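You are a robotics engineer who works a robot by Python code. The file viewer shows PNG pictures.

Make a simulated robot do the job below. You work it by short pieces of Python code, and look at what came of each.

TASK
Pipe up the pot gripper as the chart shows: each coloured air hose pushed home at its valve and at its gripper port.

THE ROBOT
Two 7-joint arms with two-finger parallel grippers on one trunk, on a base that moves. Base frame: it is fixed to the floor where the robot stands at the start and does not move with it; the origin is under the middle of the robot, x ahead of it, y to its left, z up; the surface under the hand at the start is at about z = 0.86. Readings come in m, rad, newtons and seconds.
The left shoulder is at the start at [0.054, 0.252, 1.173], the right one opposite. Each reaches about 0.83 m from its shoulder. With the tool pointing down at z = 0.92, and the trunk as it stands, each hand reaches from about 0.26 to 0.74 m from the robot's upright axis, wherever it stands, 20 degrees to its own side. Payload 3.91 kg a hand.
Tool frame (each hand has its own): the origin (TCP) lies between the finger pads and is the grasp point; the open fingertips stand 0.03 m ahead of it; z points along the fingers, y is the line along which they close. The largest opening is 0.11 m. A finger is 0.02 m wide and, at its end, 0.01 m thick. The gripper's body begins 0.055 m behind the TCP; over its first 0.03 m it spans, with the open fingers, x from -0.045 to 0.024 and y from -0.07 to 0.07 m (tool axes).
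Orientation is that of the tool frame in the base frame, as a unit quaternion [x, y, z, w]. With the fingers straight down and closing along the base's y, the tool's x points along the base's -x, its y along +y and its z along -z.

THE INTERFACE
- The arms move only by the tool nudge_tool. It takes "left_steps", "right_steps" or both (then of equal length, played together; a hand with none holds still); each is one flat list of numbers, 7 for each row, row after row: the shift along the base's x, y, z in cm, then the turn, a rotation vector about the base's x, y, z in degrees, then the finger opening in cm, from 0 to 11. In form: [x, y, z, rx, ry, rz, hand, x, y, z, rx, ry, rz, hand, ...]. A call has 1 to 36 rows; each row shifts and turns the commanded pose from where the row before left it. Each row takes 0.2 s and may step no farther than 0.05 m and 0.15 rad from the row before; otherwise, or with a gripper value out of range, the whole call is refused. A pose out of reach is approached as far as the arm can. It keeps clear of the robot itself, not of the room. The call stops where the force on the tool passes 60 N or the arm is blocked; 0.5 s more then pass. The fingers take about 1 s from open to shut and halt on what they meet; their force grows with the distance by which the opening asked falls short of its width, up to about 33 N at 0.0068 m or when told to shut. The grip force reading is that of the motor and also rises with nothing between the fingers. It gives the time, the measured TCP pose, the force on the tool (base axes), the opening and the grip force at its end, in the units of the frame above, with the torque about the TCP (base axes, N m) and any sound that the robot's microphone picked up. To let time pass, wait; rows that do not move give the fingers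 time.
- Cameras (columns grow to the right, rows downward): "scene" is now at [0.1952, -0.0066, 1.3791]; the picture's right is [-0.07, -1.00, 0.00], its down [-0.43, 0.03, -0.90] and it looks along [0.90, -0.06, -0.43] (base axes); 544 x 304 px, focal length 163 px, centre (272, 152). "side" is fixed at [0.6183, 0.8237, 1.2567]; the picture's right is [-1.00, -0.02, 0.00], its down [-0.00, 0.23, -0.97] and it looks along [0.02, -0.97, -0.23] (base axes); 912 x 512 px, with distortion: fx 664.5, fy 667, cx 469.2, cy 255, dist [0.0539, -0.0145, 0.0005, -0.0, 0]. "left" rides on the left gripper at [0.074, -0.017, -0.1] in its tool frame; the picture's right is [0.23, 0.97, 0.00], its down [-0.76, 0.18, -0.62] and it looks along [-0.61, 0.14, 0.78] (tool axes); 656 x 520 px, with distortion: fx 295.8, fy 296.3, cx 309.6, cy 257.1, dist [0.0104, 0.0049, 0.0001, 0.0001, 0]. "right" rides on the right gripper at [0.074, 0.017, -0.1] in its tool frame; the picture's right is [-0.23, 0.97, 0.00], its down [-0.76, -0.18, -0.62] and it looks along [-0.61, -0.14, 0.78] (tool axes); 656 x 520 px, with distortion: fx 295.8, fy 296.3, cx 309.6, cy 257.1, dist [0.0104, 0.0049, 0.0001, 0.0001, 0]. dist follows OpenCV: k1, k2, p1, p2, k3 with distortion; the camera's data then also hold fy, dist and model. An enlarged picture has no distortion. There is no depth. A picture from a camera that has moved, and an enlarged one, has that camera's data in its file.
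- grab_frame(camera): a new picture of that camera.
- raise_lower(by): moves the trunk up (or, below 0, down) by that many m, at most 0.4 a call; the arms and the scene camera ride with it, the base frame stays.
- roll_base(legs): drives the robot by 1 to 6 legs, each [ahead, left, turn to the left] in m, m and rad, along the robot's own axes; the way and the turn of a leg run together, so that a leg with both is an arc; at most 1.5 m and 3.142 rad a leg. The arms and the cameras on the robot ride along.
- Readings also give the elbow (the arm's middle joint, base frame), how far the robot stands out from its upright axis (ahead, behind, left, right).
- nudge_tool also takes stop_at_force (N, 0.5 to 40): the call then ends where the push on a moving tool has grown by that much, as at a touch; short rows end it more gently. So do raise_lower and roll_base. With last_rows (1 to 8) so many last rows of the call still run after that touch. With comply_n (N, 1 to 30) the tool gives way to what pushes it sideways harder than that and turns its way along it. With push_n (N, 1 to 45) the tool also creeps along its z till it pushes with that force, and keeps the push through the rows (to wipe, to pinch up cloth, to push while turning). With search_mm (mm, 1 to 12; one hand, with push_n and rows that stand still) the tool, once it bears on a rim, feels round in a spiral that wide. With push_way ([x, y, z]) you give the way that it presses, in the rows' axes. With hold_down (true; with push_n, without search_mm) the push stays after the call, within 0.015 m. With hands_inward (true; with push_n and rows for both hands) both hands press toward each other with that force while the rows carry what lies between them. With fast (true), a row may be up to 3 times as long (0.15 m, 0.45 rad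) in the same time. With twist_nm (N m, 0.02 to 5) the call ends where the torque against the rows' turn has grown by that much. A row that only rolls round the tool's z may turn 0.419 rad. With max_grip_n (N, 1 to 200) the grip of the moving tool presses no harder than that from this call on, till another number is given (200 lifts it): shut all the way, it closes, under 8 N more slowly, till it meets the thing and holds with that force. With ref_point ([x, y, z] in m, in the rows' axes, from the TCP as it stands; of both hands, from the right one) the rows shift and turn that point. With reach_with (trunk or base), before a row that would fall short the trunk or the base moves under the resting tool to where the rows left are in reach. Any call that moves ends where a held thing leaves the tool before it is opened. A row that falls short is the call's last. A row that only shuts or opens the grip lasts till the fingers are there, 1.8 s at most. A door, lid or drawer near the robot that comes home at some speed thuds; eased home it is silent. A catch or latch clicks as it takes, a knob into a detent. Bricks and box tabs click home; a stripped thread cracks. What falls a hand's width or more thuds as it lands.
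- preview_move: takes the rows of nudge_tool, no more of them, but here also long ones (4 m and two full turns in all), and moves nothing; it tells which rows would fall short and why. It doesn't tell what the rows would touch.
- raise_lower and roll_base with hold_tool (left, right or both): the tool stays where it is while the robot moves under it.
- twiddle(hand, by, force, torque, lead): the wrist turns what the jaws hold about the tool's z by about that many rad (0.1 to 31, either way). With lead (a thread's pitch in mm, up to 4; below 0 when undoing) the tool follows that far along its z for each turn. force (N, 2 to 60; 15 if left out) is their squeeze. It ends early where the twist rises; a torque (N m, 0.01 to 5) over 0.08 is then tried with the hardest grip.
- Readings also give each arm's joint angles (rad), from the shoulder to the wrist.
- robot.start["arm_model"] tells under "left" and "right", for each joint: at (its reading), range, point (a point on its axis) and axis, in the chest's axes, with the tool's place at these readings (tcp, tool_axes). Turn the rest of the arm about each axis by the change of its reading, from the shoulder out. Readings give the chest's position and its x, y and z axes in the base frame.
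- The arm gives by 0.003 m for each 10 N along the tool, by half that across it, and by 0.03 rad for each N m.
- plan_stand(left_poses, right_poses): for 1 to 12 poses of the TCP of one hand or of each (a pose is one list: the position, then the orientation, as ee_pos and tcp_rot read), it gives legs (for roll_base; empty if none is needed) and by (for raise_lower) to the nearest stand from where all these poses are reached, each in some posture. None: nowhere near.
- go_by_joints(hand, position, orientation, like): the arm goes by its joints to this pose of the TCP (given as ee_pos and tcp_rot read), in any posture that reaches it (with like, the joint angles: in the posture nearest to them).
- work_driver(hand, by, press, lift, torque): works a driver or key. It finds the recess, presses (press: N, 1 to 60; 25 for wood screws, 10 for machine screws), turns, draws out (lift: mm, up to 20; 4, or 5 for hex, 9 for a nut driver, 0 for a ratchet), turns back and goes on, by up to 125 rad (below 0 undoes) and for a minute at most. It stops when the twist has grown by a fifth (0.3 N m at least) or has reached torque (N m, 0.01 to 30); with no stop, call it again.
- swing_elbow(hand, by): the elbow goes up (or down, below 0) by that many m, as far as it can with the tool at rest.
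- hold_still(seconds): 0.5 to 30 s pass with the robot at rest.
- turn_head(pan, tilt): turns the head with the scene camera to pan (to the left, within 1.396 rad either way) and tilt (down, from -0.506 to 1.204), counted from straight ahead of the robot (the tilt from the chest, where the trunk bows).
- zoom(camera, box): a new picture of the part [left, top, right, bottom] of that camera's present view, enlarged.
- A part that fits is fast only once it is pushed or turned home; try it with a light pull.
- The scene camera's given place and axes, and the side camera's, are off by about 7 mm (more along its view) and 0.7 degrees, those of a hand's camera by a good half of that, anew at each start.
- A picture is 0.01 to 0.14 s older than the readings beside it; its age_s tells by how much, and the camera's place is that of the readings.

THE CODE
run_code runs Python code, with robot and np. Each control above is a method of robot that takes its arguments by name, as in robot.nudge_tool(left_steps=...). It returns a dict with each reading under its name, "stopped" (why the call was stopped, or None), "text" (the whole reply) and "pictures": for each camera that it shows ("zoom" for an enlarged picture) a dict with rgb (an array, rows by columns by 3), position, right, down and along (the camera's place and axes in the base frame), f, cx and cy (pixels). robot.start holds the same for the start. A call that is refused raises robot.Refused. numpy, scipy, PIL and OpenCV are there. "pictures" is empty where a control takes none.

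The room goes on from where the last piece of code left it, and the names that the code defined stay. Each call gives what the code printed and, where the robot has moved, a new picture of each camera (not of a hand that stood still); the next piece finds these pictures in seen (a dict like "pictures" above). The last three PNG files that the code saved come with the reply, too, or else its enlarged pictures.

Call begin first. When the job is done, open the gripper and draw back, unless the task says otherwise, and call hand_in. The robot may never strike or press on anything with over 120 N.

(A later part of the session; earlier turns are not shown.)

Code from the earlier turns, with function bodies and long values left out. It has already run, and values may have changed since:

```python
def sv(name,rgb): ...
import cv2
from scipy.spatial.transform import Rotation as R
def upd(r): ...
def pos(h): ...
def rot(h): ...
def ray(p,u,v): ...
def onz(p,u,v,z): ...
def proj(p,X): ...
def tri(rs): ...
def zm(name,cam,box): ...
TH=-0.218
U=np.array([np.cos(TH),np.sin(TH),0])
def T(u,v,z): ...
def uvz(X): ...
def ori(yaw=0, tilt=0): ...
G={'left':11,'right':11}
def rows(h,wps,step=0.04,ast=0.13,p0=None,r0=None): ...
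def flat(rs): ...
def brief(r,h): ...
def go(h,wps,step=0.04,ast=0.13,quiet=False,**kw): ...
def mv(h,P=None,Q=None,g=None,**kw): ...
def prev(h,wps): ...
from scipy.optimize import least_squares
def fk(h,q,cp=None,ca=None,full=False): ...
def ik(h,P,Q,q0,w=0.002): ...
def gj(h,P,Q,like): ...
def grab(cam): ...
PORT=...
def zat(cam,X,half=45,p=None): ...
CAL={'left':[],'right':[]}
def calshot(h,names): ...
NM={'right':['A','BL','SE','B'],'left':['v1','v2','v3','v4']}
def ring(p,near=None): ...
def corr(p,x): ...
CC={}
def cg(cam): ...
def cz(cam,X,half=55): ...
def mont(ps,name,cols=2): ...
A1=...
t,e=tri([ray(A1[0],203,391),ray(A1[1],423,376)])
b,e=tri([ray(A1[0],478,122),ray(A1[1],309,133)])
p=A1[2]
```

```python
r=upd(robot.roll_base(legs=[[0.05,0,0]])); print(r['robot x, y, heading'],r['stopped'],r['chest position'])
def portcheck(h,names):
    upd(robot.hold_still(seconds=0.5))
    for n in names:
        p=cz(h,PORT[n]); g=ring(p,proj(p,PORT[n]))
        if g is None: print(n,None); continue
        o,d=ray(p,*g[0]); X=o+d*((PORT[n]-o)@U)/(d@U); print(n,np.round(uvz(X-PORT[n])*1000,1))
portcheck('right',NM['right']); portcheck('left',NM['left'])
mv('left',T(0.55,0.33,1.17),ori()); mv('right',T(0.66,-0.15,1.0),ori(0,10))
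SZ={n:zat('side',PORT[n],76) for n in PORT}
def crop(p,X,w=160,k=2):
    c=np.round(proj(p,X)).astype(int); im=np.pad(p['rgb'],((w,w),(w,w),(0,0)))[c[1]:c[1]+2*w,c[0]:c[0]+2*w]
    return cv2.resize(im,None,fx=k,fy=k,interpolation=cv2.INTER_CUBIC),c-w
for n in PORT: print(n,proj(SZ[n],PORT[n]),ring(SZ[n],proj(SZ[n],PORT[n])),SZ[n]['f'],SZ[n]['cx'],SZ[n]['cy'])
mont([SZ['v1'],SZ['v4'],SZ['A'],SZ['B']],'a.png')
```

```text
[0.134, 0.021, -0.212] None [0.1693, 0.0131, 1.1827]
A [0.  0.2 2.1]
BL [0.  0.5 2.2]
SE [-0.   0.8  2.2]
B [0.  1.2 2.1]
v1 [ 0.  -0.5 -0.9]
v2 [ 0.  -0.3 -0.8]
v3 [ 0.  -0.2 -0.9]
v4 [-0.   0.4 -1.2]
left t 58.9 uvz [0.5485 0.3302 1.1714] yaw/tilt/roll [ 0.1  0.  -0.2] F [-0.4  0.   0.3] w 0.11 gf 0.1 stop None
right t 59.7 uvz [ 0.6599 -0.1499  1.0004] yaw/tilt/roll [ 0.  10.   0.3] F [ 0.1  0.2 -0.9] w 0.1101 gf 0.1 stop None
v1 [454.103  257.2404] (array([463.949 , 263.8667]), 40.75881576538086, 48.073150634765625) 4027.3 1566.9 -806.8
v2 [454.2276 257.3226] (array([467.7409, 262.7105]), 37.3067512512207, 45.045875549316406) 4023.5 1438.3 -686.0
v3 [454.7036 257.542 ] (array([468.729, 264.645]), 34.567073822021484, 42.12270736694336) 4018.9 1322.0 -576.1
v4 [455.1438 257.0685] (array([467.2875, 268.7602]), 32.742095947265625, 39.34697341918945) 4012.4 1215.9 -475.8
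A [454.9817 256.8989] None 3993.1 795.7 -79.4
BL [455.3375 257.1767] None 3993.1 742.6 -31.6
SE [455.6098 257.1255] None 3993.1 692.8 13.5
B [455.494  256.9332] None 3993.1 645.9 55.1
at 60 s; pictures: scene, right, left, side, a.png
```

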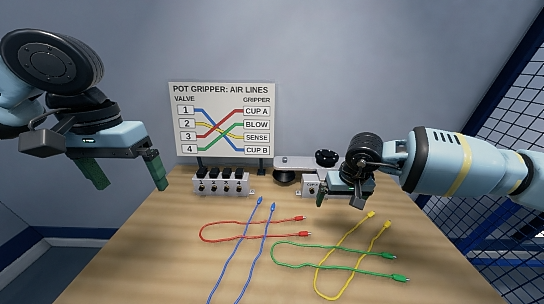

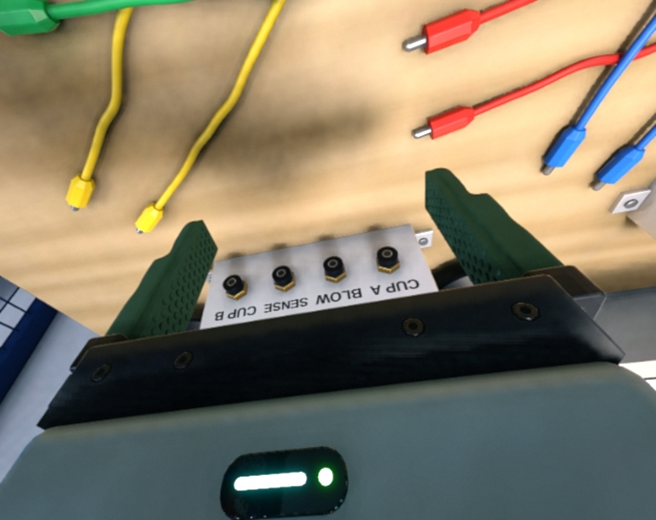

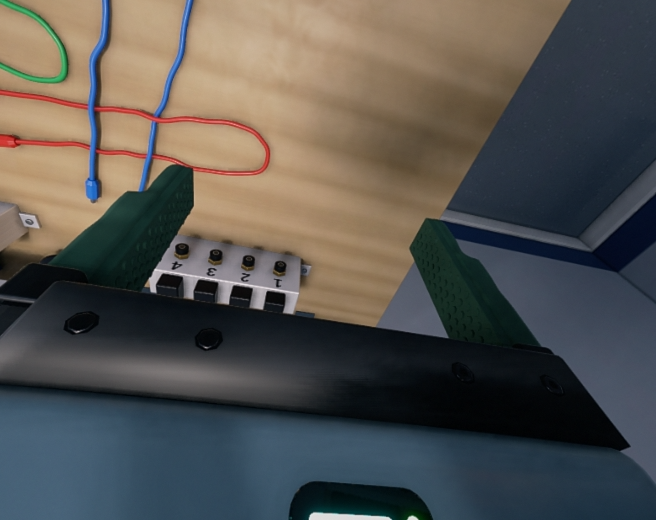

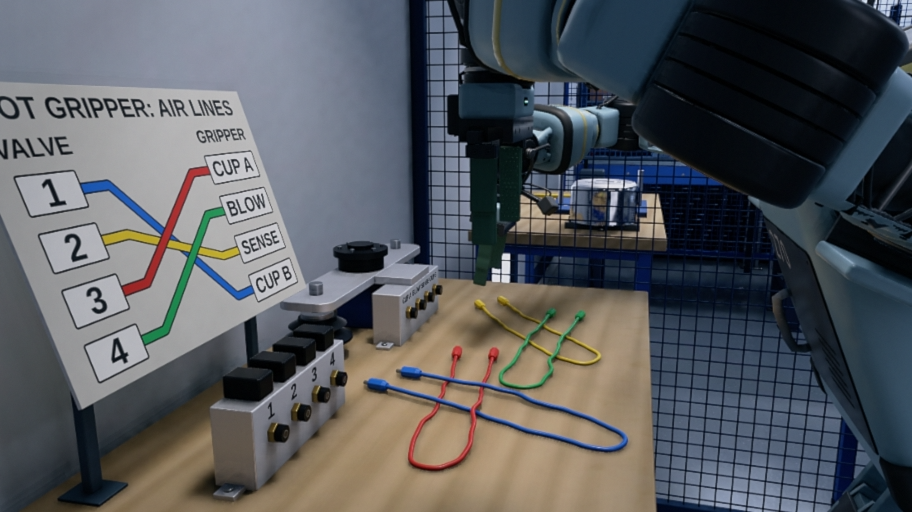

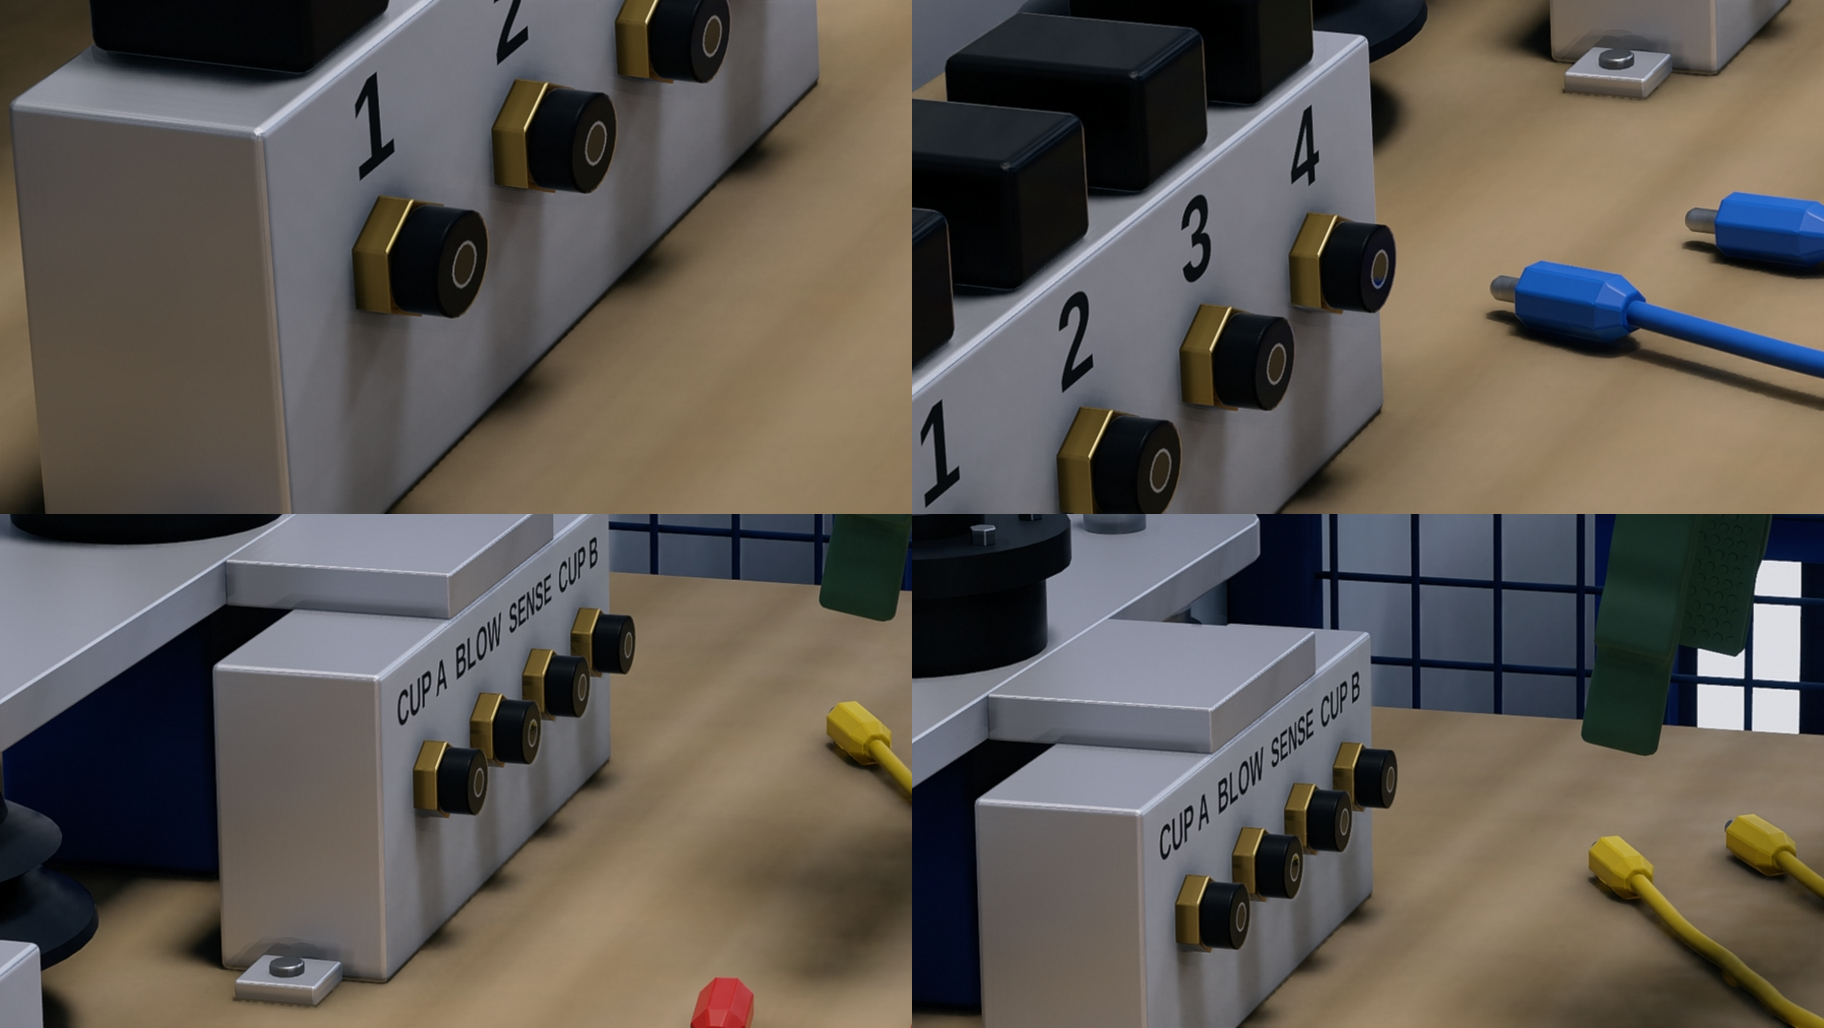

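```python
for n,v in dict(v1=.3383,v2=.2883,v3=.2383,v4=.1883,A=-.1018,BL=-.1518,SE=-.2018,B=-.2518).items(): PORT[n]=T(0.7774,v,0.905)
obs=[(SZ[n],PORT[n],ring(SZ[n],proj(SZ[n],PORT[n]))[0]) for n in NM['left']]
obs+=[(SZ['A'],PORT[n],np.array(uv)) for n,uv in dict(A=(479,268),BL=(533,220),SE=(582,173),B=(628,131)).items()]
def f(x): return np.r_[np.concatenate([(proj(corr(p,x),X)-uv)/1.5 for p,X,uv in obs]),x[:3]/0.006,x[3:]/0.01]
s=least_squares(f,np.zeros(6),x_scale=0.001); CC['side']=s.x; print(s.x[:3]*1000,np.degrees(s.x[3:]),np.round(s.fun[:-6]*1.5,1))
# plug model: origin = sleeve front face centre, +x toward the tip
DIM=dict(Rr=0.00866,L=0.025,Lc=0.006,rc=0.0055,Ls=0.012,rs=0.003)
def plugR(th): return R.from_euler('ZYX',[TH+th[3],-th[4],th[5]])
def plugpts(th,D=None):
    D=D or DIM; a=np.pi/8+np.arange(8)*np.pi/4; c,s_=np.cos(a),np.sin(a)
    sl=np.vstack([np.c_[np.full(8,x),r*c,r*s_] for x,r in((0,D['Rr']),(-D['L'],D['Rr']),(-D['L']-D['Lc'],D['rc']))])
    a=np.arange(16)*np.pi/8; c,s_=np.cos(a),np.sin(a)
    stm=np.vstack([np.c_[np.full(16,x),r*c,r*s_] for x,r in((0,D['rs']),(D['Ls']-0.0015,D['rs']),(D['Ls'],0.002))])
    Q=plugR(th); o=T(*th[:3]); return Q.apply(sl)+o,Q.apply(stm)+o
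def projN(p,X):
    d=X-np.array(p['position']); z=d@np.array(p['along'])
    return np.c_[p['f']*(d@np.array(p['right']))/z+p['cx'],p['f']*(d@np.array(p['down']))/z+p['cy']]
def masks(p,col):
    hsv=cv2.cvtColor(cv2.GaussianBlur(p['rgb'],(0,0),0.8),cv2.COLOR_RGB2HSV).astype(float); H,Sa,Va=hsv[...,0]*2,hsv[...,1]/255,hsv[...,2]/255
    m={'blue':(H>200)&(H<240)&(Sa>0.45)&(Va>0.2),'red':((H<12)|(H>340))&(Sa>0.52)&(Va>0.25),'yellow':(H>42)&(H<66)&(Sa>0.58)&(Va>0.3),'green':(H>115)&(H<165)&(Sa>0.5)&(Va>0.36)}[col]
    fing=(H>100)&(H<200)&(Sa>0.2)&(Va<=0.36)&(Va>0.03)
    return m,fing
from scipy.ndimage import map_coordinates
def fitplug(ps,col,th0,sig=(.01,.01,.01,.3,.15,.5),fitdim=False,ranges=(60,30,15,8,5)):
    th=np.array(th0,float); th0=th.copy(); Ms=[masks(p,col) for p in ps]; keys=['Rr','L','Lc','rc']; dx=np.zeros(4)
    def DD(dx): return {**DIM,**{k:DIM[k]+d for k,d in zip(keys,dx)}}
    for rg in ranges:
      for rep in range(2):
        cons=[]
        for p,(m,fg) in zip(ps,Ms):
            sl,stm=plugpts(th,DD(dx)); uv=projN(p,sl); hi=cv2.convexHull(uv.astype(np.float32),returnPoints=False)[:,0]; cen=uv.mean(0)
            Q=plugR(th); hose=projN(p,Q.apply([[-0.029,0,0],[-0.06,0,0]])+T(*th[:3])); ppm=p['f']/((T(*th[:3])-p['position'])@p['along'])
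            sth=cv2.convexHull(projN(p,stm).astype(np.float32)); I=[];J=[];Tt=[];N=[];E=[]
            for i,j in zip(hi,np.roll(hi,-1)):
                e=uv[j]-uv[i]; Ln=np.linalg.norm(e)
                if Ln<4: continue
                n=np.array([e[1],-e[0]])/Ln
                if n@(uv[i]-cen)<0:n=-n
                k=max(1,int(Ln/(ppm*0.0008)))
                for t in (np.arange(k)+.5)/k:
                    c=uv[i]+t*e; hd=hose[1]-hose[0]; tt=np.clip((c-hose[0])@hd/(hd@hd),0,1)
                    if np.linalg.norm(c-hose[0]-tt*hd)<ppm*0.004: continue
                    ss=np.arange(-rg-4,rg+5.); pts=c+ss[:,None]*n
                    ins=(pts[:,0]>0)&(pts[:,1]>0)&(pts[:,0]<m.shape[1]-1)&(pts[:,1]<m.shape[0]-1)
                    a=map_coordinates(m.astype(np.float32),pts.T[::-1],order=1) if False else m[np.clip(np.round(pts[:,1]).astype(int),0,m.shape[0]-1),np.clip(np.round(pts[:,0]).astype(int),0,m.shape[1]-1)]
                    b=fg[np.clip(np.round(pts[:,1]).astype(int),0,m.shape[0]-1),np.clip(np.round(pts[:,0]).astype(int),0,m.shape[1]-1)]
                    ca=[q for q in range(3,len(ss)-5) if a[q-2:q+1].all() and not a[q+1:q+5].any() and ins[q+4] and b[q+1:q+9].sum()<3]
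                    if not ca: continue
                    q=min(ca,key=lambda q:abs(ss[q])); I.append(i);J.append(j);Tt.append(t);N.append(n);E.append(c+(ss[q]+.5)*n)
            cons.append((np.array(I,int),np.array(J,int),np.array(Tt)[:,None],np.array(N).reshape(-1,2),np.array(E).reshape(-1,2)))
        sc=max(1.5,rg/6)
        def f(x):
            sl,_=plugpts(x[:6],DD(x[6:] if fitdim else dx)); out=[]
            for p,(I,J,Tt,N,E) in zip(ps,cons):
                if len(I)==0: continue
                uv=projN(p,sl); r_=((uv[I]*(1-Tt)+uv[J]*Tt-E)*N).sum(1)/sc; out.append(np.sign(r_)*np.sqrt(np.log1p(r_**2))*0.7)
            out.append((x[:6]-th0)/np.array(sig))
            if fitdim: out.append(x[6:]/0.002)
            return np.concatenate(out)
        s=least_squares(f,np.r_[th,dx] if fitdim else th,x_scale=[.001]*3+[.05]*3+([.001]*4 if fitdim else []),max_nfev=30)
        th=s.x[:6]
        if fitdim: dx=s.x[6:]
    sd=np.sqrt(np.diag(np.linalg.inv(s.jac.T@s.jac)))
    print('plug face uvz',th[:3],'yaw/pitch/roll',np.round(np.degrees(th[3:]),1),'n',[len(c[0]) for c in cons],'sd',np.round(sd[:3]*1000,2),np.round(np.degrees(sd[3:6]),1),DD(dx) if fitdim else '')
    ims=[]
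    for p,c in zip(ps,cons):
        im=p['rgb'].copy(); sl,stm=plugpts(th,DD(dx))
        for X,cl in((sl,(255,255,255)),(stm,(255,0,255))): cv2.polylines(im,[np.round(cv2.convexHull(projN(p,X).astype(np.float32))*8).astype(np.int32)],True,cl,1,cv2.LINE_AA,3)
        for e in c[4]: cv2.circle(im,tuple(np.round(e).astype(int).tolist()),1,(0,255,255),-1)
        ims.append(im)
    return th,ims
X=T(0.74,0.049,0.866)
ps=[A1[0],A1[1],cz('side',X,76),cz('right',X,55)]
thb1,ims=fitplug(ps,'blue',[0.747,0.0475,0.865,np.radians(-11),-0.07,0],fitdim=True); mont(ims,'a.png')
```

```text
[2.6112 2.046  3.0838] [ 0.2822 -0.5142 -0.4624] [ 0.2 -0.2  0.1  0.   0.   0.3 -0.1  0.2 -0.3  0.4 -0.5 -1.   0.2  0.3
  0.3  0. ]
plug face uvz [0.7487 0.0474 0.8646] yaw/pitch/roll [-11.4  -3.8   5.4] n [48, 77, 47, 108] sd [0.08 0.07 0.08] [0.2 0.3 0.9] {'Rr': np.float64(0.007830078138406719), 'L': np.float64(0.02483872919338591), 'Lc': np.float64(0.0038633646860380113), 'rc': np.float64(0.006893848692183565), 'Ls': 0.012, 'rs': 0.003}
at 60 s; pictures: a.png
```

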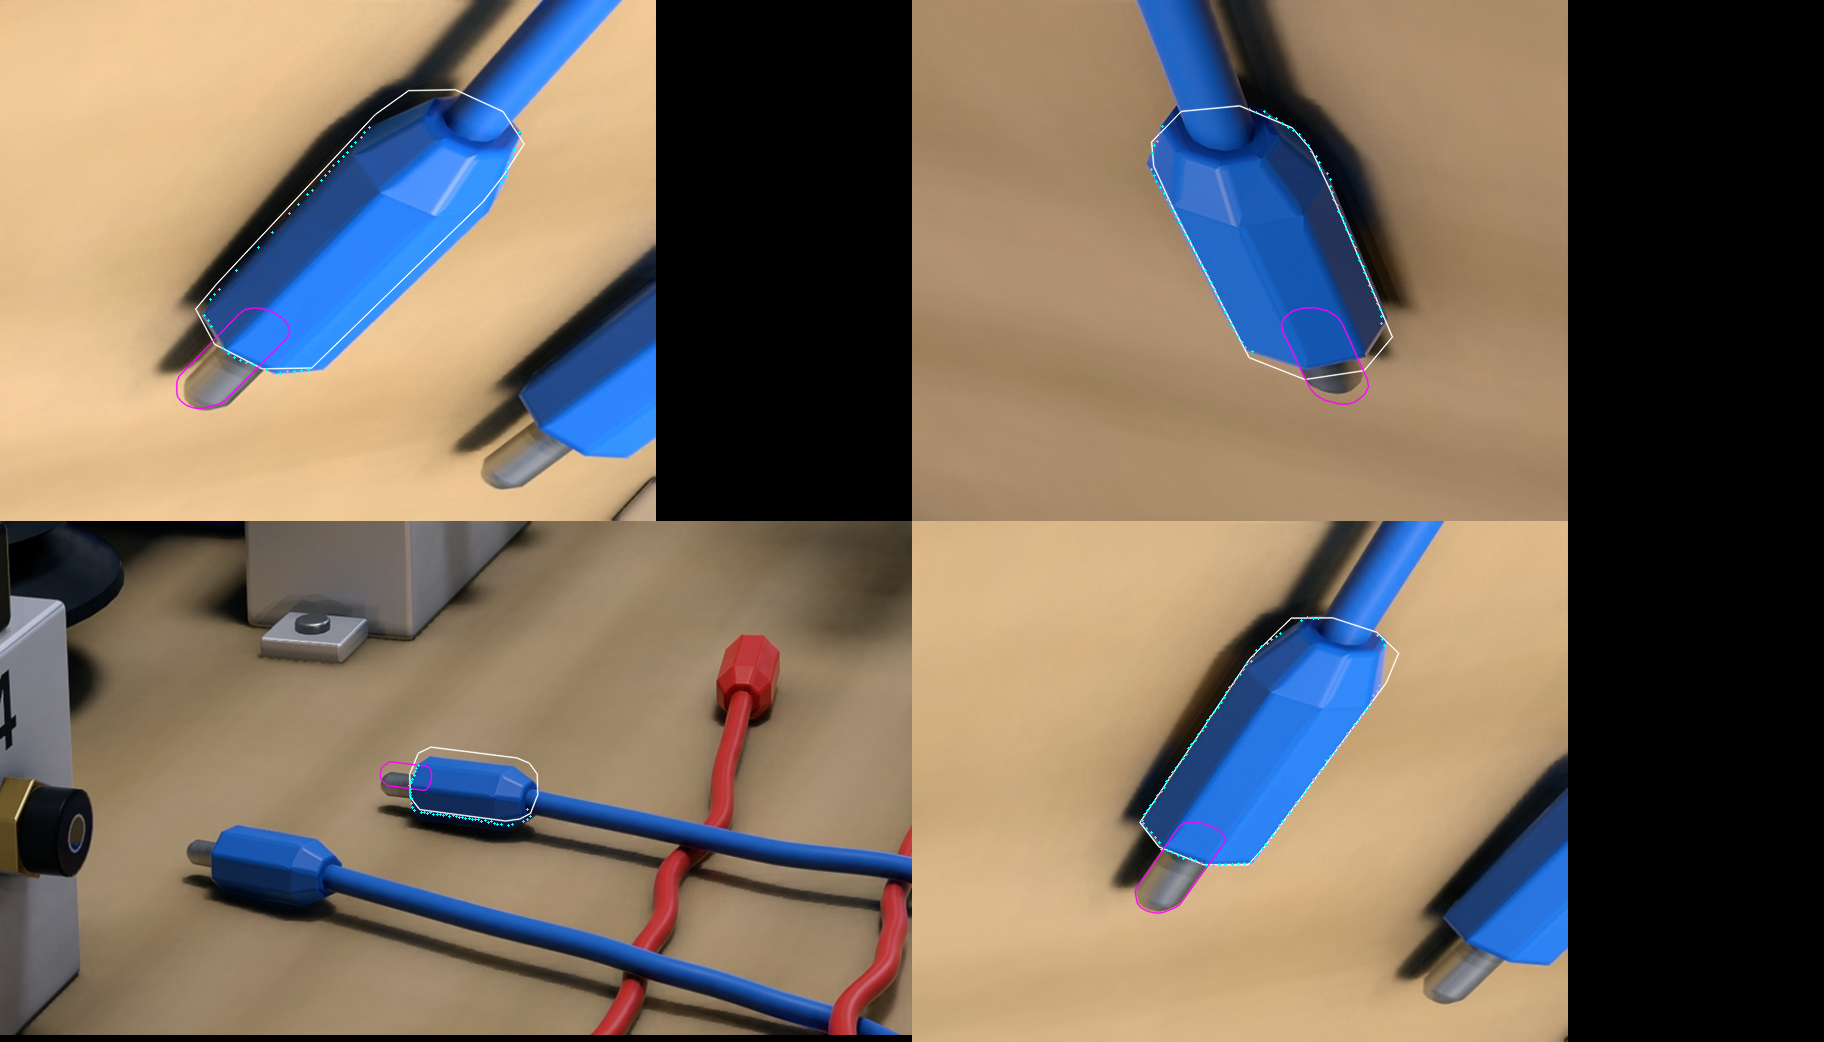

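```python
import inspect
def fitplug(ps,col,th0,sig=(.01,.01,.01,.3,.15,.5),fitdim=False,ranges=(60,30,15,8,5),sh=0.0008,quiet=False):
    th=np.array(th0,float); th0=th.copy(); Ms=[masks(p,col) for p in ps]; keys=['Rr','L','Lc','rc']; dx=np.zeros(4); k_=len(ps)
    SH=np.zeros((k_,2)); shs=np.broadcast_to(np.array(sh,float),(k_,)); ppms=[p['f']/((T(*th[:3])-p['position'])@p['along']) for p in ps]
    def DD(dx): return {**DIM,**{k:DIM[k]+d for k,d in zip(keys,dx)}}
    for rg in ranges:
      for rep in range(2):
        cons=[]
        for p,(m,fg),ppm,s2 in zip(ps,Ms,ppms,SH):
            sl,stm=plugpts(th,DD(dx)); uv=projN(p,sl)+s2*ppm; hi=cv2.convexHull(uv.astype(np.float32),returnPoints=False)[:,0]; cen=uv.mean(0)
            Q=plugR(th); hose=projN(p,Q.apply([[-0.030,0,0],[-0.06,0,0]])+T(*th[:3]))+s2*ppm
            I=[];J=[];Tt=[];N=[];E=[]
            for i,j in zip(hi,np.roll(hi,-1)):
                e=uv[j]-uv[i]; Ln=np.linalg.norm(e)
                if Ln<4: continue
                n=np.array([e[1],-e[0]])/Ln
                if n@(uv[i]-cen)<0:n=-n
                k=max(1,int(Ln/(ppm*0.0008)))
                for t in (np.arange(k)+.5)/k:
                    c=uv[i]+t*e; hd=hose[1]-hose[0]; tt=np.clip((c-hose[0])@hd/(hd@hd),0,1)
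                    if np.linalg.norm(c-hose[0]-tt*hd)<ppm*0.004: continue
                    ss=np.arange(-rg-4,rg+5.); pts=c+ss[:,None]*n
                    ins=(pts[:,0]>0)&(pts[:,1]>0)&(pts[:,0]<m.shape[1]-1)&(pts[:,1]<m.shape[0]-1)
                    iy=np.clip(np.round(pts[:,1]).astype(int),0,m.shape[0]-1); ix=np.clip(np.round(pts[:,0]).astype(int),0,m.shape[1]-1)
                    a=m[iy,ix]; b=fg[iy,ix]
                    ca=[q for q in np.nonzero(a[:-1]&~a[1:])[0] if 3<=q<len(ss)-5 and a[q-2:q+1].all() and not a[q+1:q+5].any() and ins[q+4] and b[q+1:q+9].sum()<3]
                    if not ca: continue
                    q=min(ca,key=lambda q:abs(ss[q])); I.append(i);J.append(j);Tt.append(t);N.append(n);E.append(c+(ss[q]+1.0)*n)
            cons.append((np.array(I,int),np.array(J,int),np.array(Tt)[:,None],np.array(N).reshape(-1,2),np.array(E).reshape(-1,2)))
        sc=max(1.5,rg/5)
        def f(x):
            sl,_=plugpts(x[:6],DD(x[6:10])); out=[]; s2s=x[10:].reshape(-1,2)
            for p,(I,J,Tt,N,E),ppm,s2 in zip(ps,cons,ppms,s2s):
                if len(I)==0: continue
                uv=projN(p,sl)+s2*ppm; r_=((uv[I]*(1-Tt)+uv[J]*Tt-E)*N).sum(1)/sc; out.append(np.sign(r_)*np.sqrt(np.log1p(r_**2))*0.7)
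            out+= [(x[:6]-th0)/np.array(sig),x[6:10]/(0.002 if fitdim else 1e-6),(s2s/shs[:,None]).ravel()]
            return np.concatenate(out)
        s=least_squares(f,np.r_[th,dx,SH.ravel()],x_scale=[.001]*3+[.05]*3+[.001]*(4+2*k_),max_nfev=25)
        th=s.x[:6]; dx=s.x[6:10]; SH=s.x[10:].reshape(-1,2)
    sd=np.sqrt(np.diag(np.linalg.inv(s.jac.T@s.jac)))
    if not quiet: print('plug face uvz',th[:3],'yaw/pitch/roll',np.round(np.degrees(th[3:]),1),'n',[len(c[0]) for c in cons],'sd',np.round(sd[:3]*1000,2),np.round(np.degrees(sd[3:6]),1),'shift',np.round(SH.ravel()*1000,1),DD(dx) if fitdim else '')
    ims=[]
    for p,c,ppm,s2 in zip(ps,cons,ppms,SH):
        im=p['rgb'].copy(); sl,stm=plugpts(th,DD(dx))
        for X,cl in((sl,(255,255,255)),(stm,(255,0,255))): cv2.polylines(im,[np.round(cv2.convexHull((projN(p,X)+s2*ppm).astype(np.float32))*8).astype(np.int32)],True,cl,1,cv2.LINE_AA,3)
        for e in c[4]: cv2.circle(im,tuple(np.round(e).astype(int).tolist()),1,(0,255,255),-1)
        ims.append(im)
    return th,ims
thb1,ims=fitplug(ps,'blue',[0.747,0.0475,0.865,np.radians(-11),-0.07,0],fitdim=True); mont(ims,'a.png')
X=T(0.632,-0.052,0.863)
ps2=[A1[2],cz('left',X,55),cz('side',X,76),cz('right',X,55)]
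thr1,ims=fitplug(ps2,'red',[0.634,-0.0645,0.863,np.radians(-84),0,0],fitdim=True); mont(ims,'b.png')
```

```text
plug face uvz [0.7483 0.0476 0.8641] yaw/pitch/roll [-11.1  -3.8   1.9] n [121, 101, 67, 116] sd [0.43 0.39 0.49] [0.2 0.2 0.7] shift [ 0.8  1.2 -0.9 -0.8 -0.2  1.7  0.   0.6] {'Rr': np.float64(0.00796307434018942), 'L': np.float64(0.0237970158920776), 'Lc': np.float64(0.005798624061254069), 'rc': np.float64(0.005099921302290754), 'Ls': 0.012, 'rs': 0.003}
plug face uvz [ 0.6329 -0.0641  0.8643] yaw/pitch/roll [-84.7  -2.4  12.8] n [86, 0, 56, 88] sd [0.48 0.55 0.74] [0.4 0.8 1.1] shift [-0.1  0.3  0.  -0.   0.7 -0.   0.6  0.1] {'Rr': np.float64(0.0075536799350662326), 'L': np.float64(0.022357285584995275), 'Lc': np.float64(0.00529533295739007), 'rc': np.float64(0.005068614295869135), 'Ls': 0.012, 'rs': 0.003}
at 60 s; pictures: a.png, b.png
```

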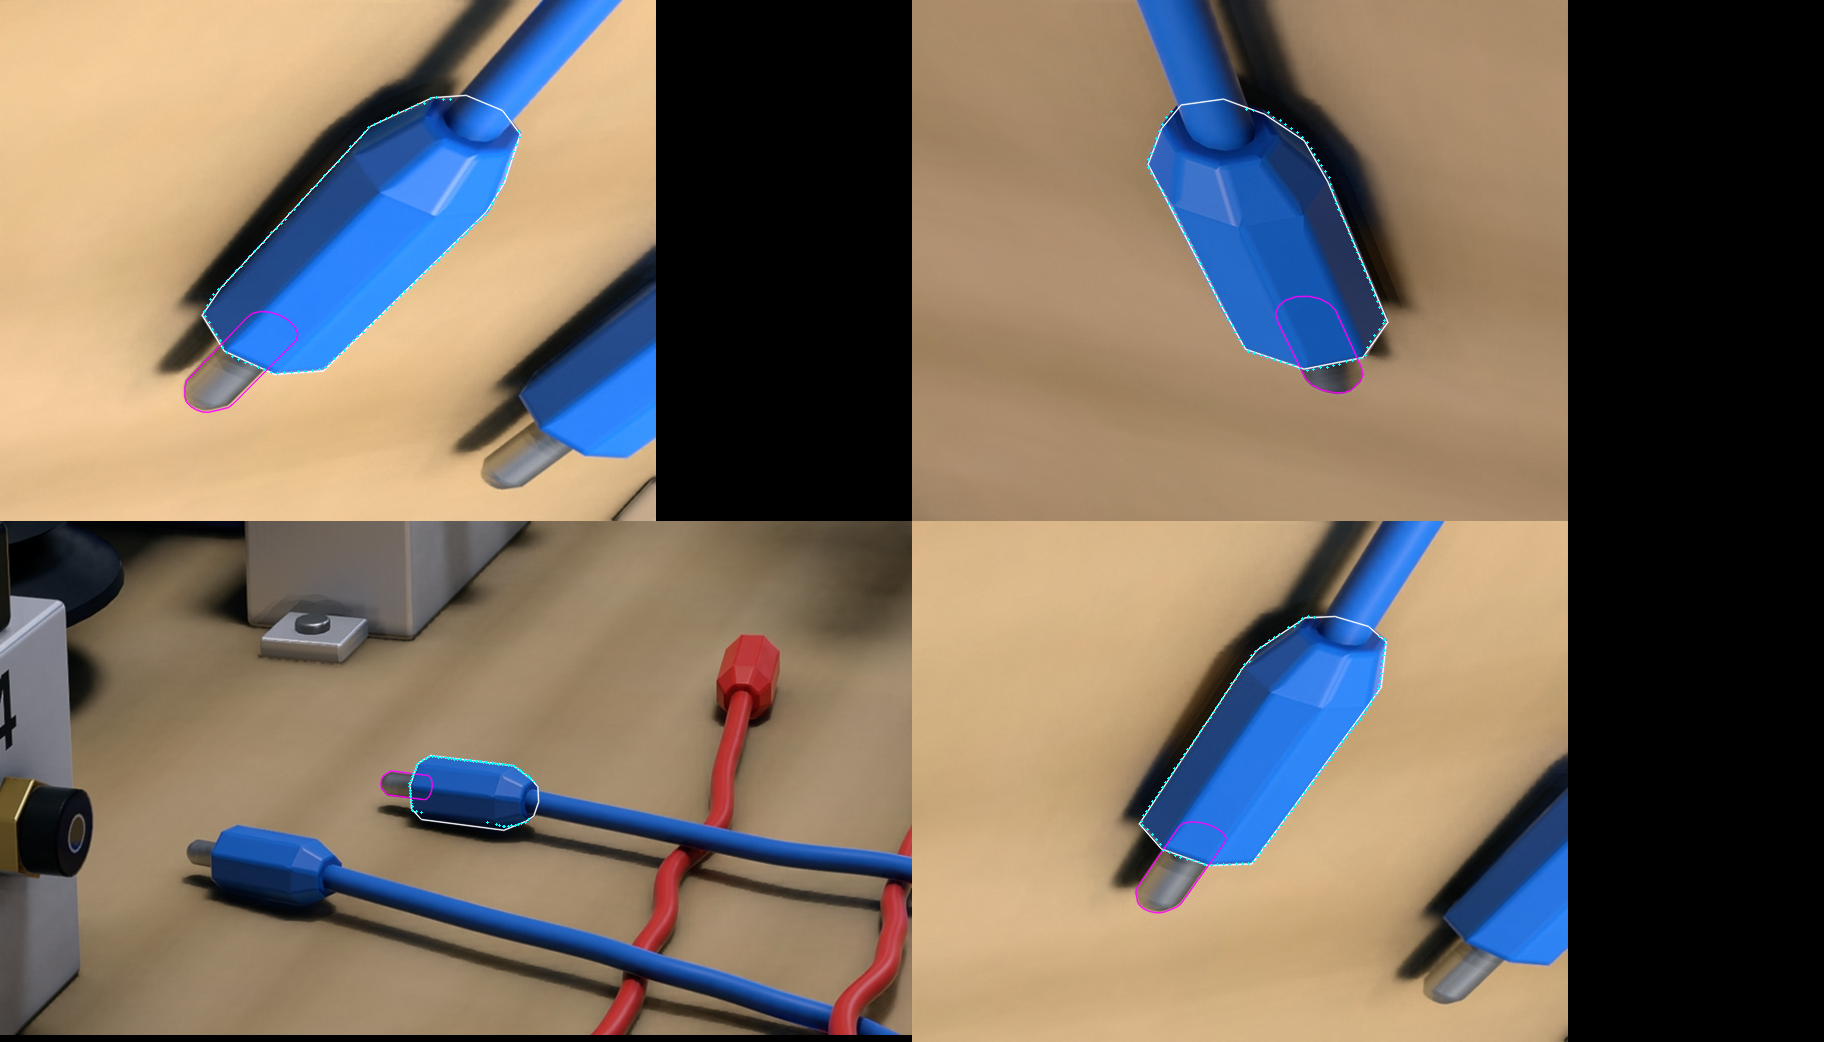

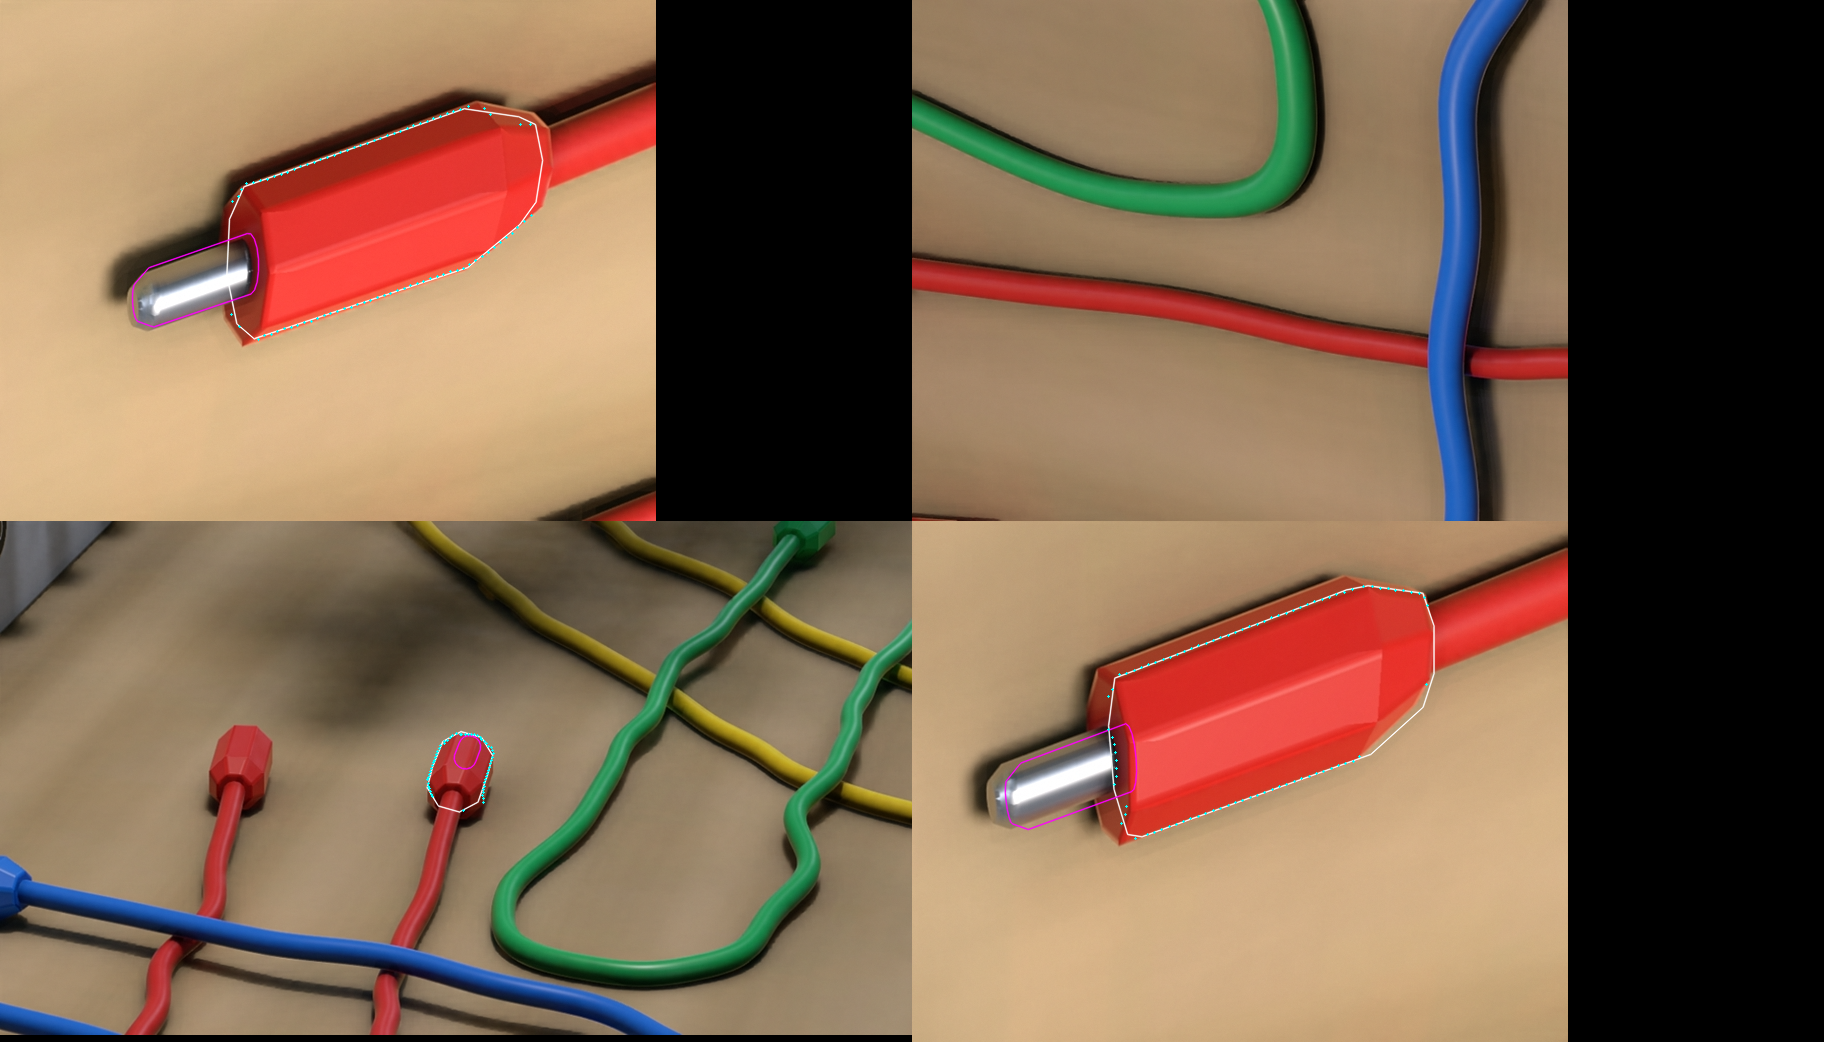

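```python
DIM=dict(Rr=0.008,L=0.024,Lc=0.006,rc=0.005,Ls=0.012,rs=0.003)
def masks(p,col):
    hsv=cv2.cvtColor(cv2.GaussianBlur(p['rgb'],(0,0),0.8),cv2.COLOR_RGB2HSV).astype(float); H,Sa,Va=hsv[...,0]*2,hsv[...,1]/255,hsv[...,2]/255
    m={'blue':(H>200)&(H<250)&(Sa>0.4)&(Va>0.17),'red':((H<20)|(H>335))&(Sa>0.55)&(Va>0.25),'yellow':(H>41)&(H<66)&(Sa>0.58)&(Va>0.3),'green':(H>105)&(H<165)&(Sa>0.45)&(Va>0.33)}[col]
    fing=(H>100)&(H<200)&(Sa>0.2)&(Va<=0.33)&(Va>0.03)
    return m,fing
def gp(th,back=0.013): return T(*th[:3])+plugR(th).apply([-back,0,0])
def hover(h,th,z=0.925,g=3.6,back=0.013):
    c=gp(th,back); Q=ori(np.degrees(th[3])); p=pos(h)
    zz=max(0.99,z)
    return go(h,[(np.r_[p[:2],max(p[2],zz)],None,None),(np.r_[c[:2],zz],Q,g),(np.r_[c[:2],z],Q,g),(None,None,g)])
def look(h,col,th,cams=('side',),name='a.png',**kw):
    upd(robot.hold_still(seconds=0.5))
    c=gp(th,0.009); ps=[cz(h,c,60)]+[cz(k,c,76 if k=='side' else 55) for k in cams]
    th2,ims=fitplug(ps,col,th,sh=[0.0004]+[0.0012]*len(cams),**kw); mont(ims,name); return th2
hover('right',thb1)
thb1=look('right','blue',thb1)
```

```text
right t 62.1 uvz [0.7355 0.0508 0.926 ] yaw/tilt/roll [-11.2   0.1  -0.4] F [ 0.3 -0.4  0.7] w 0.0358 gf 0.0 stop None
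plug face uvz [0.7497 0.0493 0.8615] yaw/pitch/roll [-11.2  -4.9   0.8] n [96, 66] sd [0.38 0.4  0.56] [0.3 0.7 1. ] shift [ 0.2  0.   1.7 -1. ]
at 63 s; pictures: scene, right, side, a.png
```

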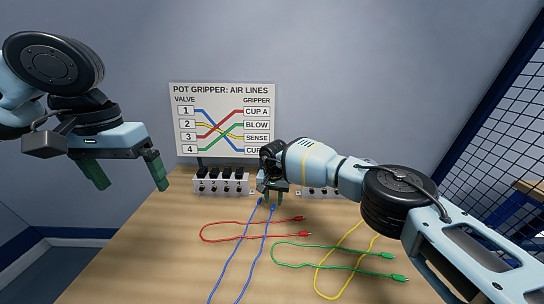

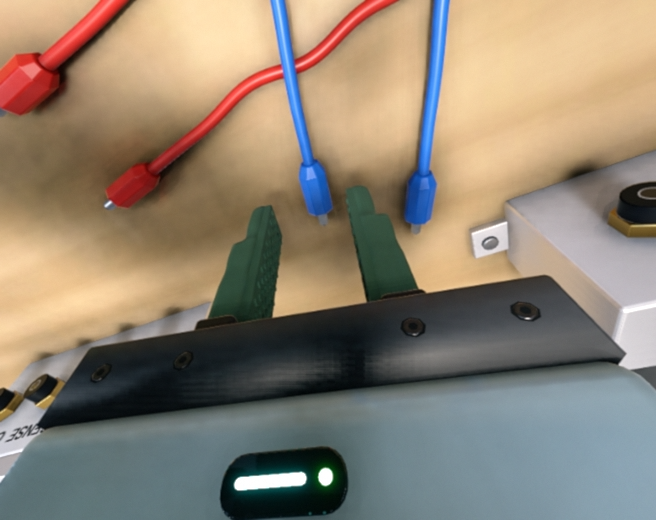

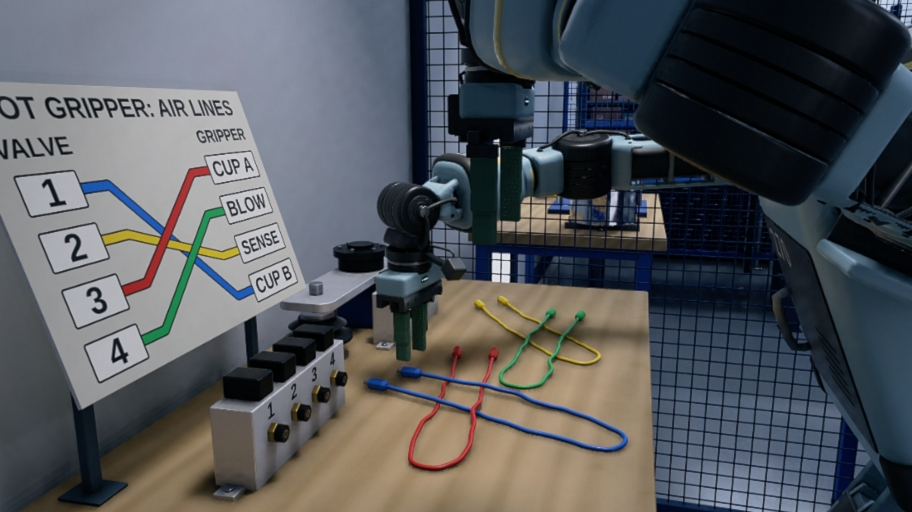

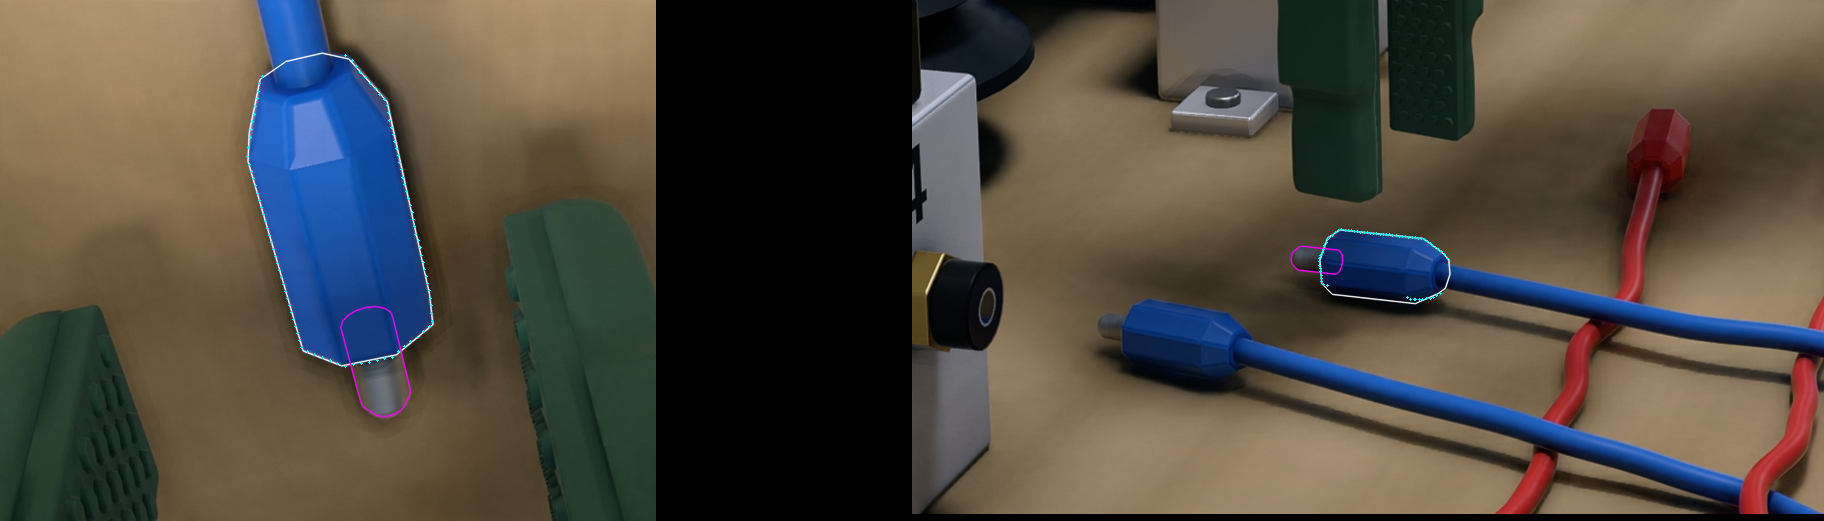

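```python
h='right'; c=gp(thb1)
mv(h,np.r_[c[:2],0.895],ori(np.degrees(thb1[3])))
r=mv(h,np.r_[c[:2],0.880],step=0.002,stop_at_force=3)
r=upd(robot.hold_still(seconds=0.5)); brief(r,h)
mont([cz('side',c,76),cz('right',c,60)],'a.png')
```

```text
right t 63.2 uvz [0.7352 0.0512 0.8946] yaw/tilt/roll [-11.3  -0.1   0.1] F [-0.   0.2 -0.4] w 0.0358 gf 0.1 stop None
right t 64.7 uvz [0.7367 0.0496 0.8903] yaw/tilt/roll [-11.3  -0.1   0.1] F [-0.  -0.3 -0.4] w 0.0358 gf 0.0 stop stopped in row 5 (right hand): the force on the tool changed by as much as was asked; the commanded pose now lies on the row's line, as far along as the tool got
   ! stopped in row 5 (right hand): the force on the tool changed by as much as was asked; the commanded pose now lies on the row's line, as far along as the tool got
right t 65.2 uvz [0.7367 0.0496 0.8902] yaw/tilt/roll [-11.3  -0.1   0.1] F [ 0.6 -0.7  0.6] w 0.0358 gf 0.1 stop None
at 65 s; pictures: scene, right, side, a.png
```

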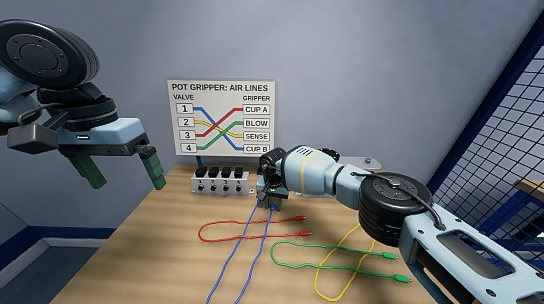

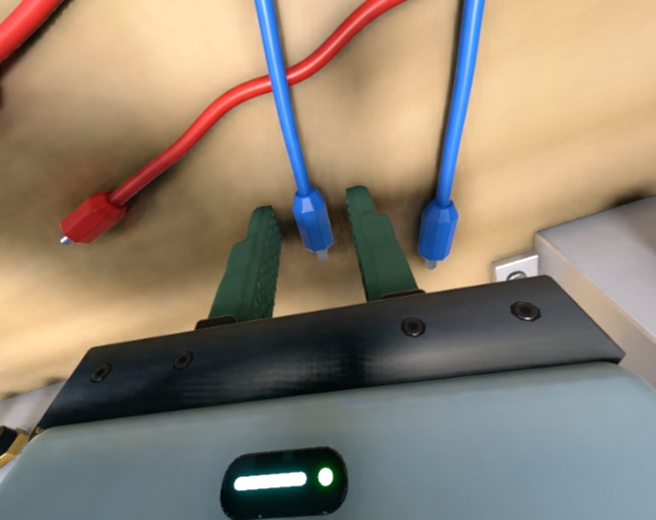

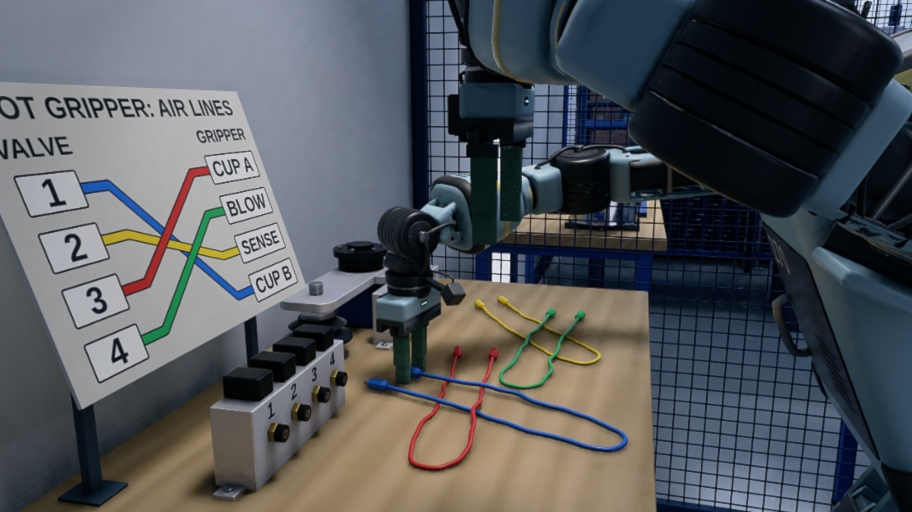

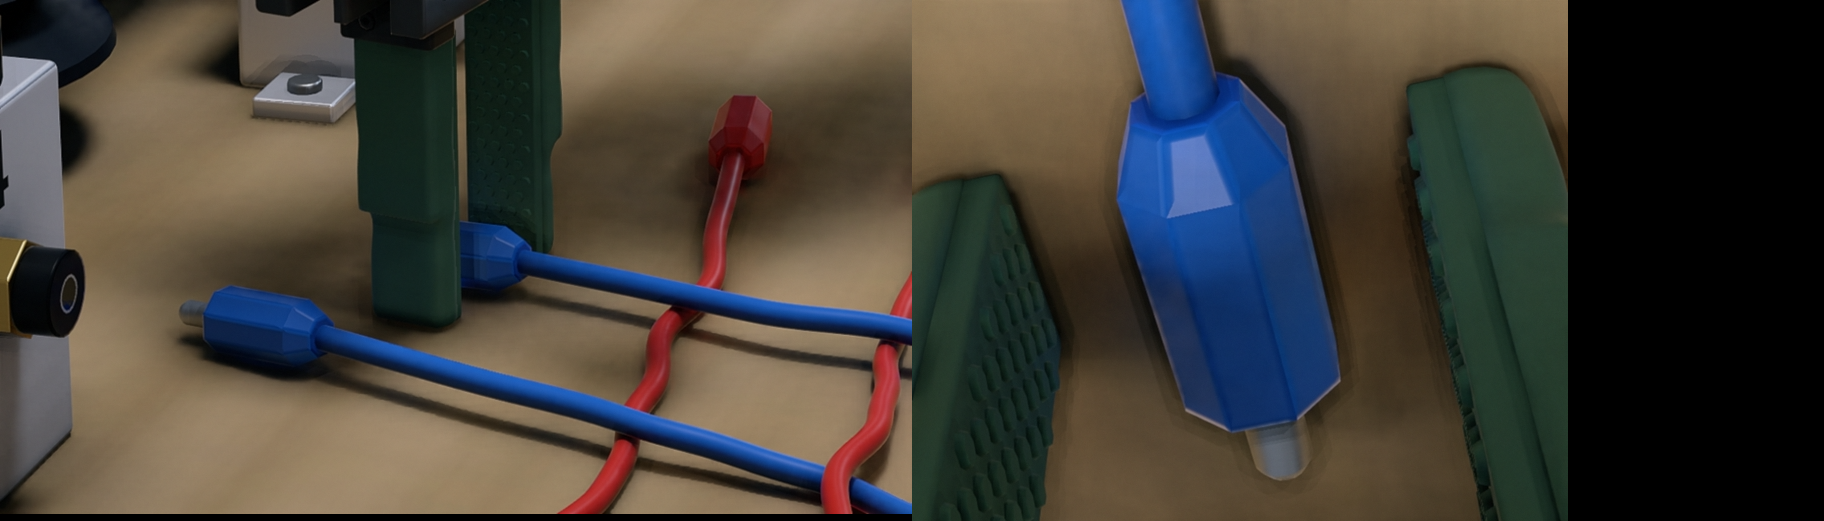

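```python
def rel(h,du=0,dv=0,dz=0,g=None,n=1,hold=0,quiet=False,**kw):
    g=G[h] if g is None else g
    rs=[list(T(du,dv,dz)*100/n)+[0,0,0,g]]*n+[[0,0,0,0,0,0,g]]*hold
    r=upd(robot.nudge_tool(**{h+'_steps':flat(rs)},**kw)); G[h]=g
    if not quiet: brief(r,h)
    return r
rel(h,dz=0.0007); rel(h,g=0,hold=3)
rel(h,dz=0.05,n=4,hold=2)
th=thb1.copy(); th[2]+=0.05
th=look(h,'blue',th)
def inhand(h,th):
    Qi=rot(h).inv(); o=Qi.apply(T(*th[:3])-pos(h)); a=Qi.apply(plugR(th).apply([1,0,0])); print('face in tool',np.round(o*1000,1),'axis',a); return o,Qi*plugR(th)
IH={}; IH[h]=inhand(h,th)
```

```text
right t 65.6 uvz [0.7373 0.0506 0.8908] yaw/tilt/roll [-11.3  -0.1   0.1] F [-0.2 -0.8  0.3] w 0.0358 gf 0.0 stop None
right t 67.0 uvz [0.7373 0.0506 0.8909] yaw/tilt/roll [-11.3  -0.1   0.1] F [ 0.1 -0.3  0.9] w 0.0139 gf 32.9 stop None
right t 68.3 uvz [0.736  0.051  0.9412] yaw/tilt/roll [-11.3  -0.1   0.1] F [ 0.3 -0.  -0.4] w 0.0139 gf 33.5 stop None
plug face uvz [0.749  0.0513 0.9126] yaw/pitch/roll [-7.9 -5.4  3.9] n [38, 17] sd [0.67 0.52 0.68] [0.7 1.8 2.6] shift [ 0.1  0.1  1.2 -0.1] 
face in tool [-12.8   2.7  28.5] axis [-0.994   0.0588  0.0917]
at 69 s; pictures: scene, right, side, a.png
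```

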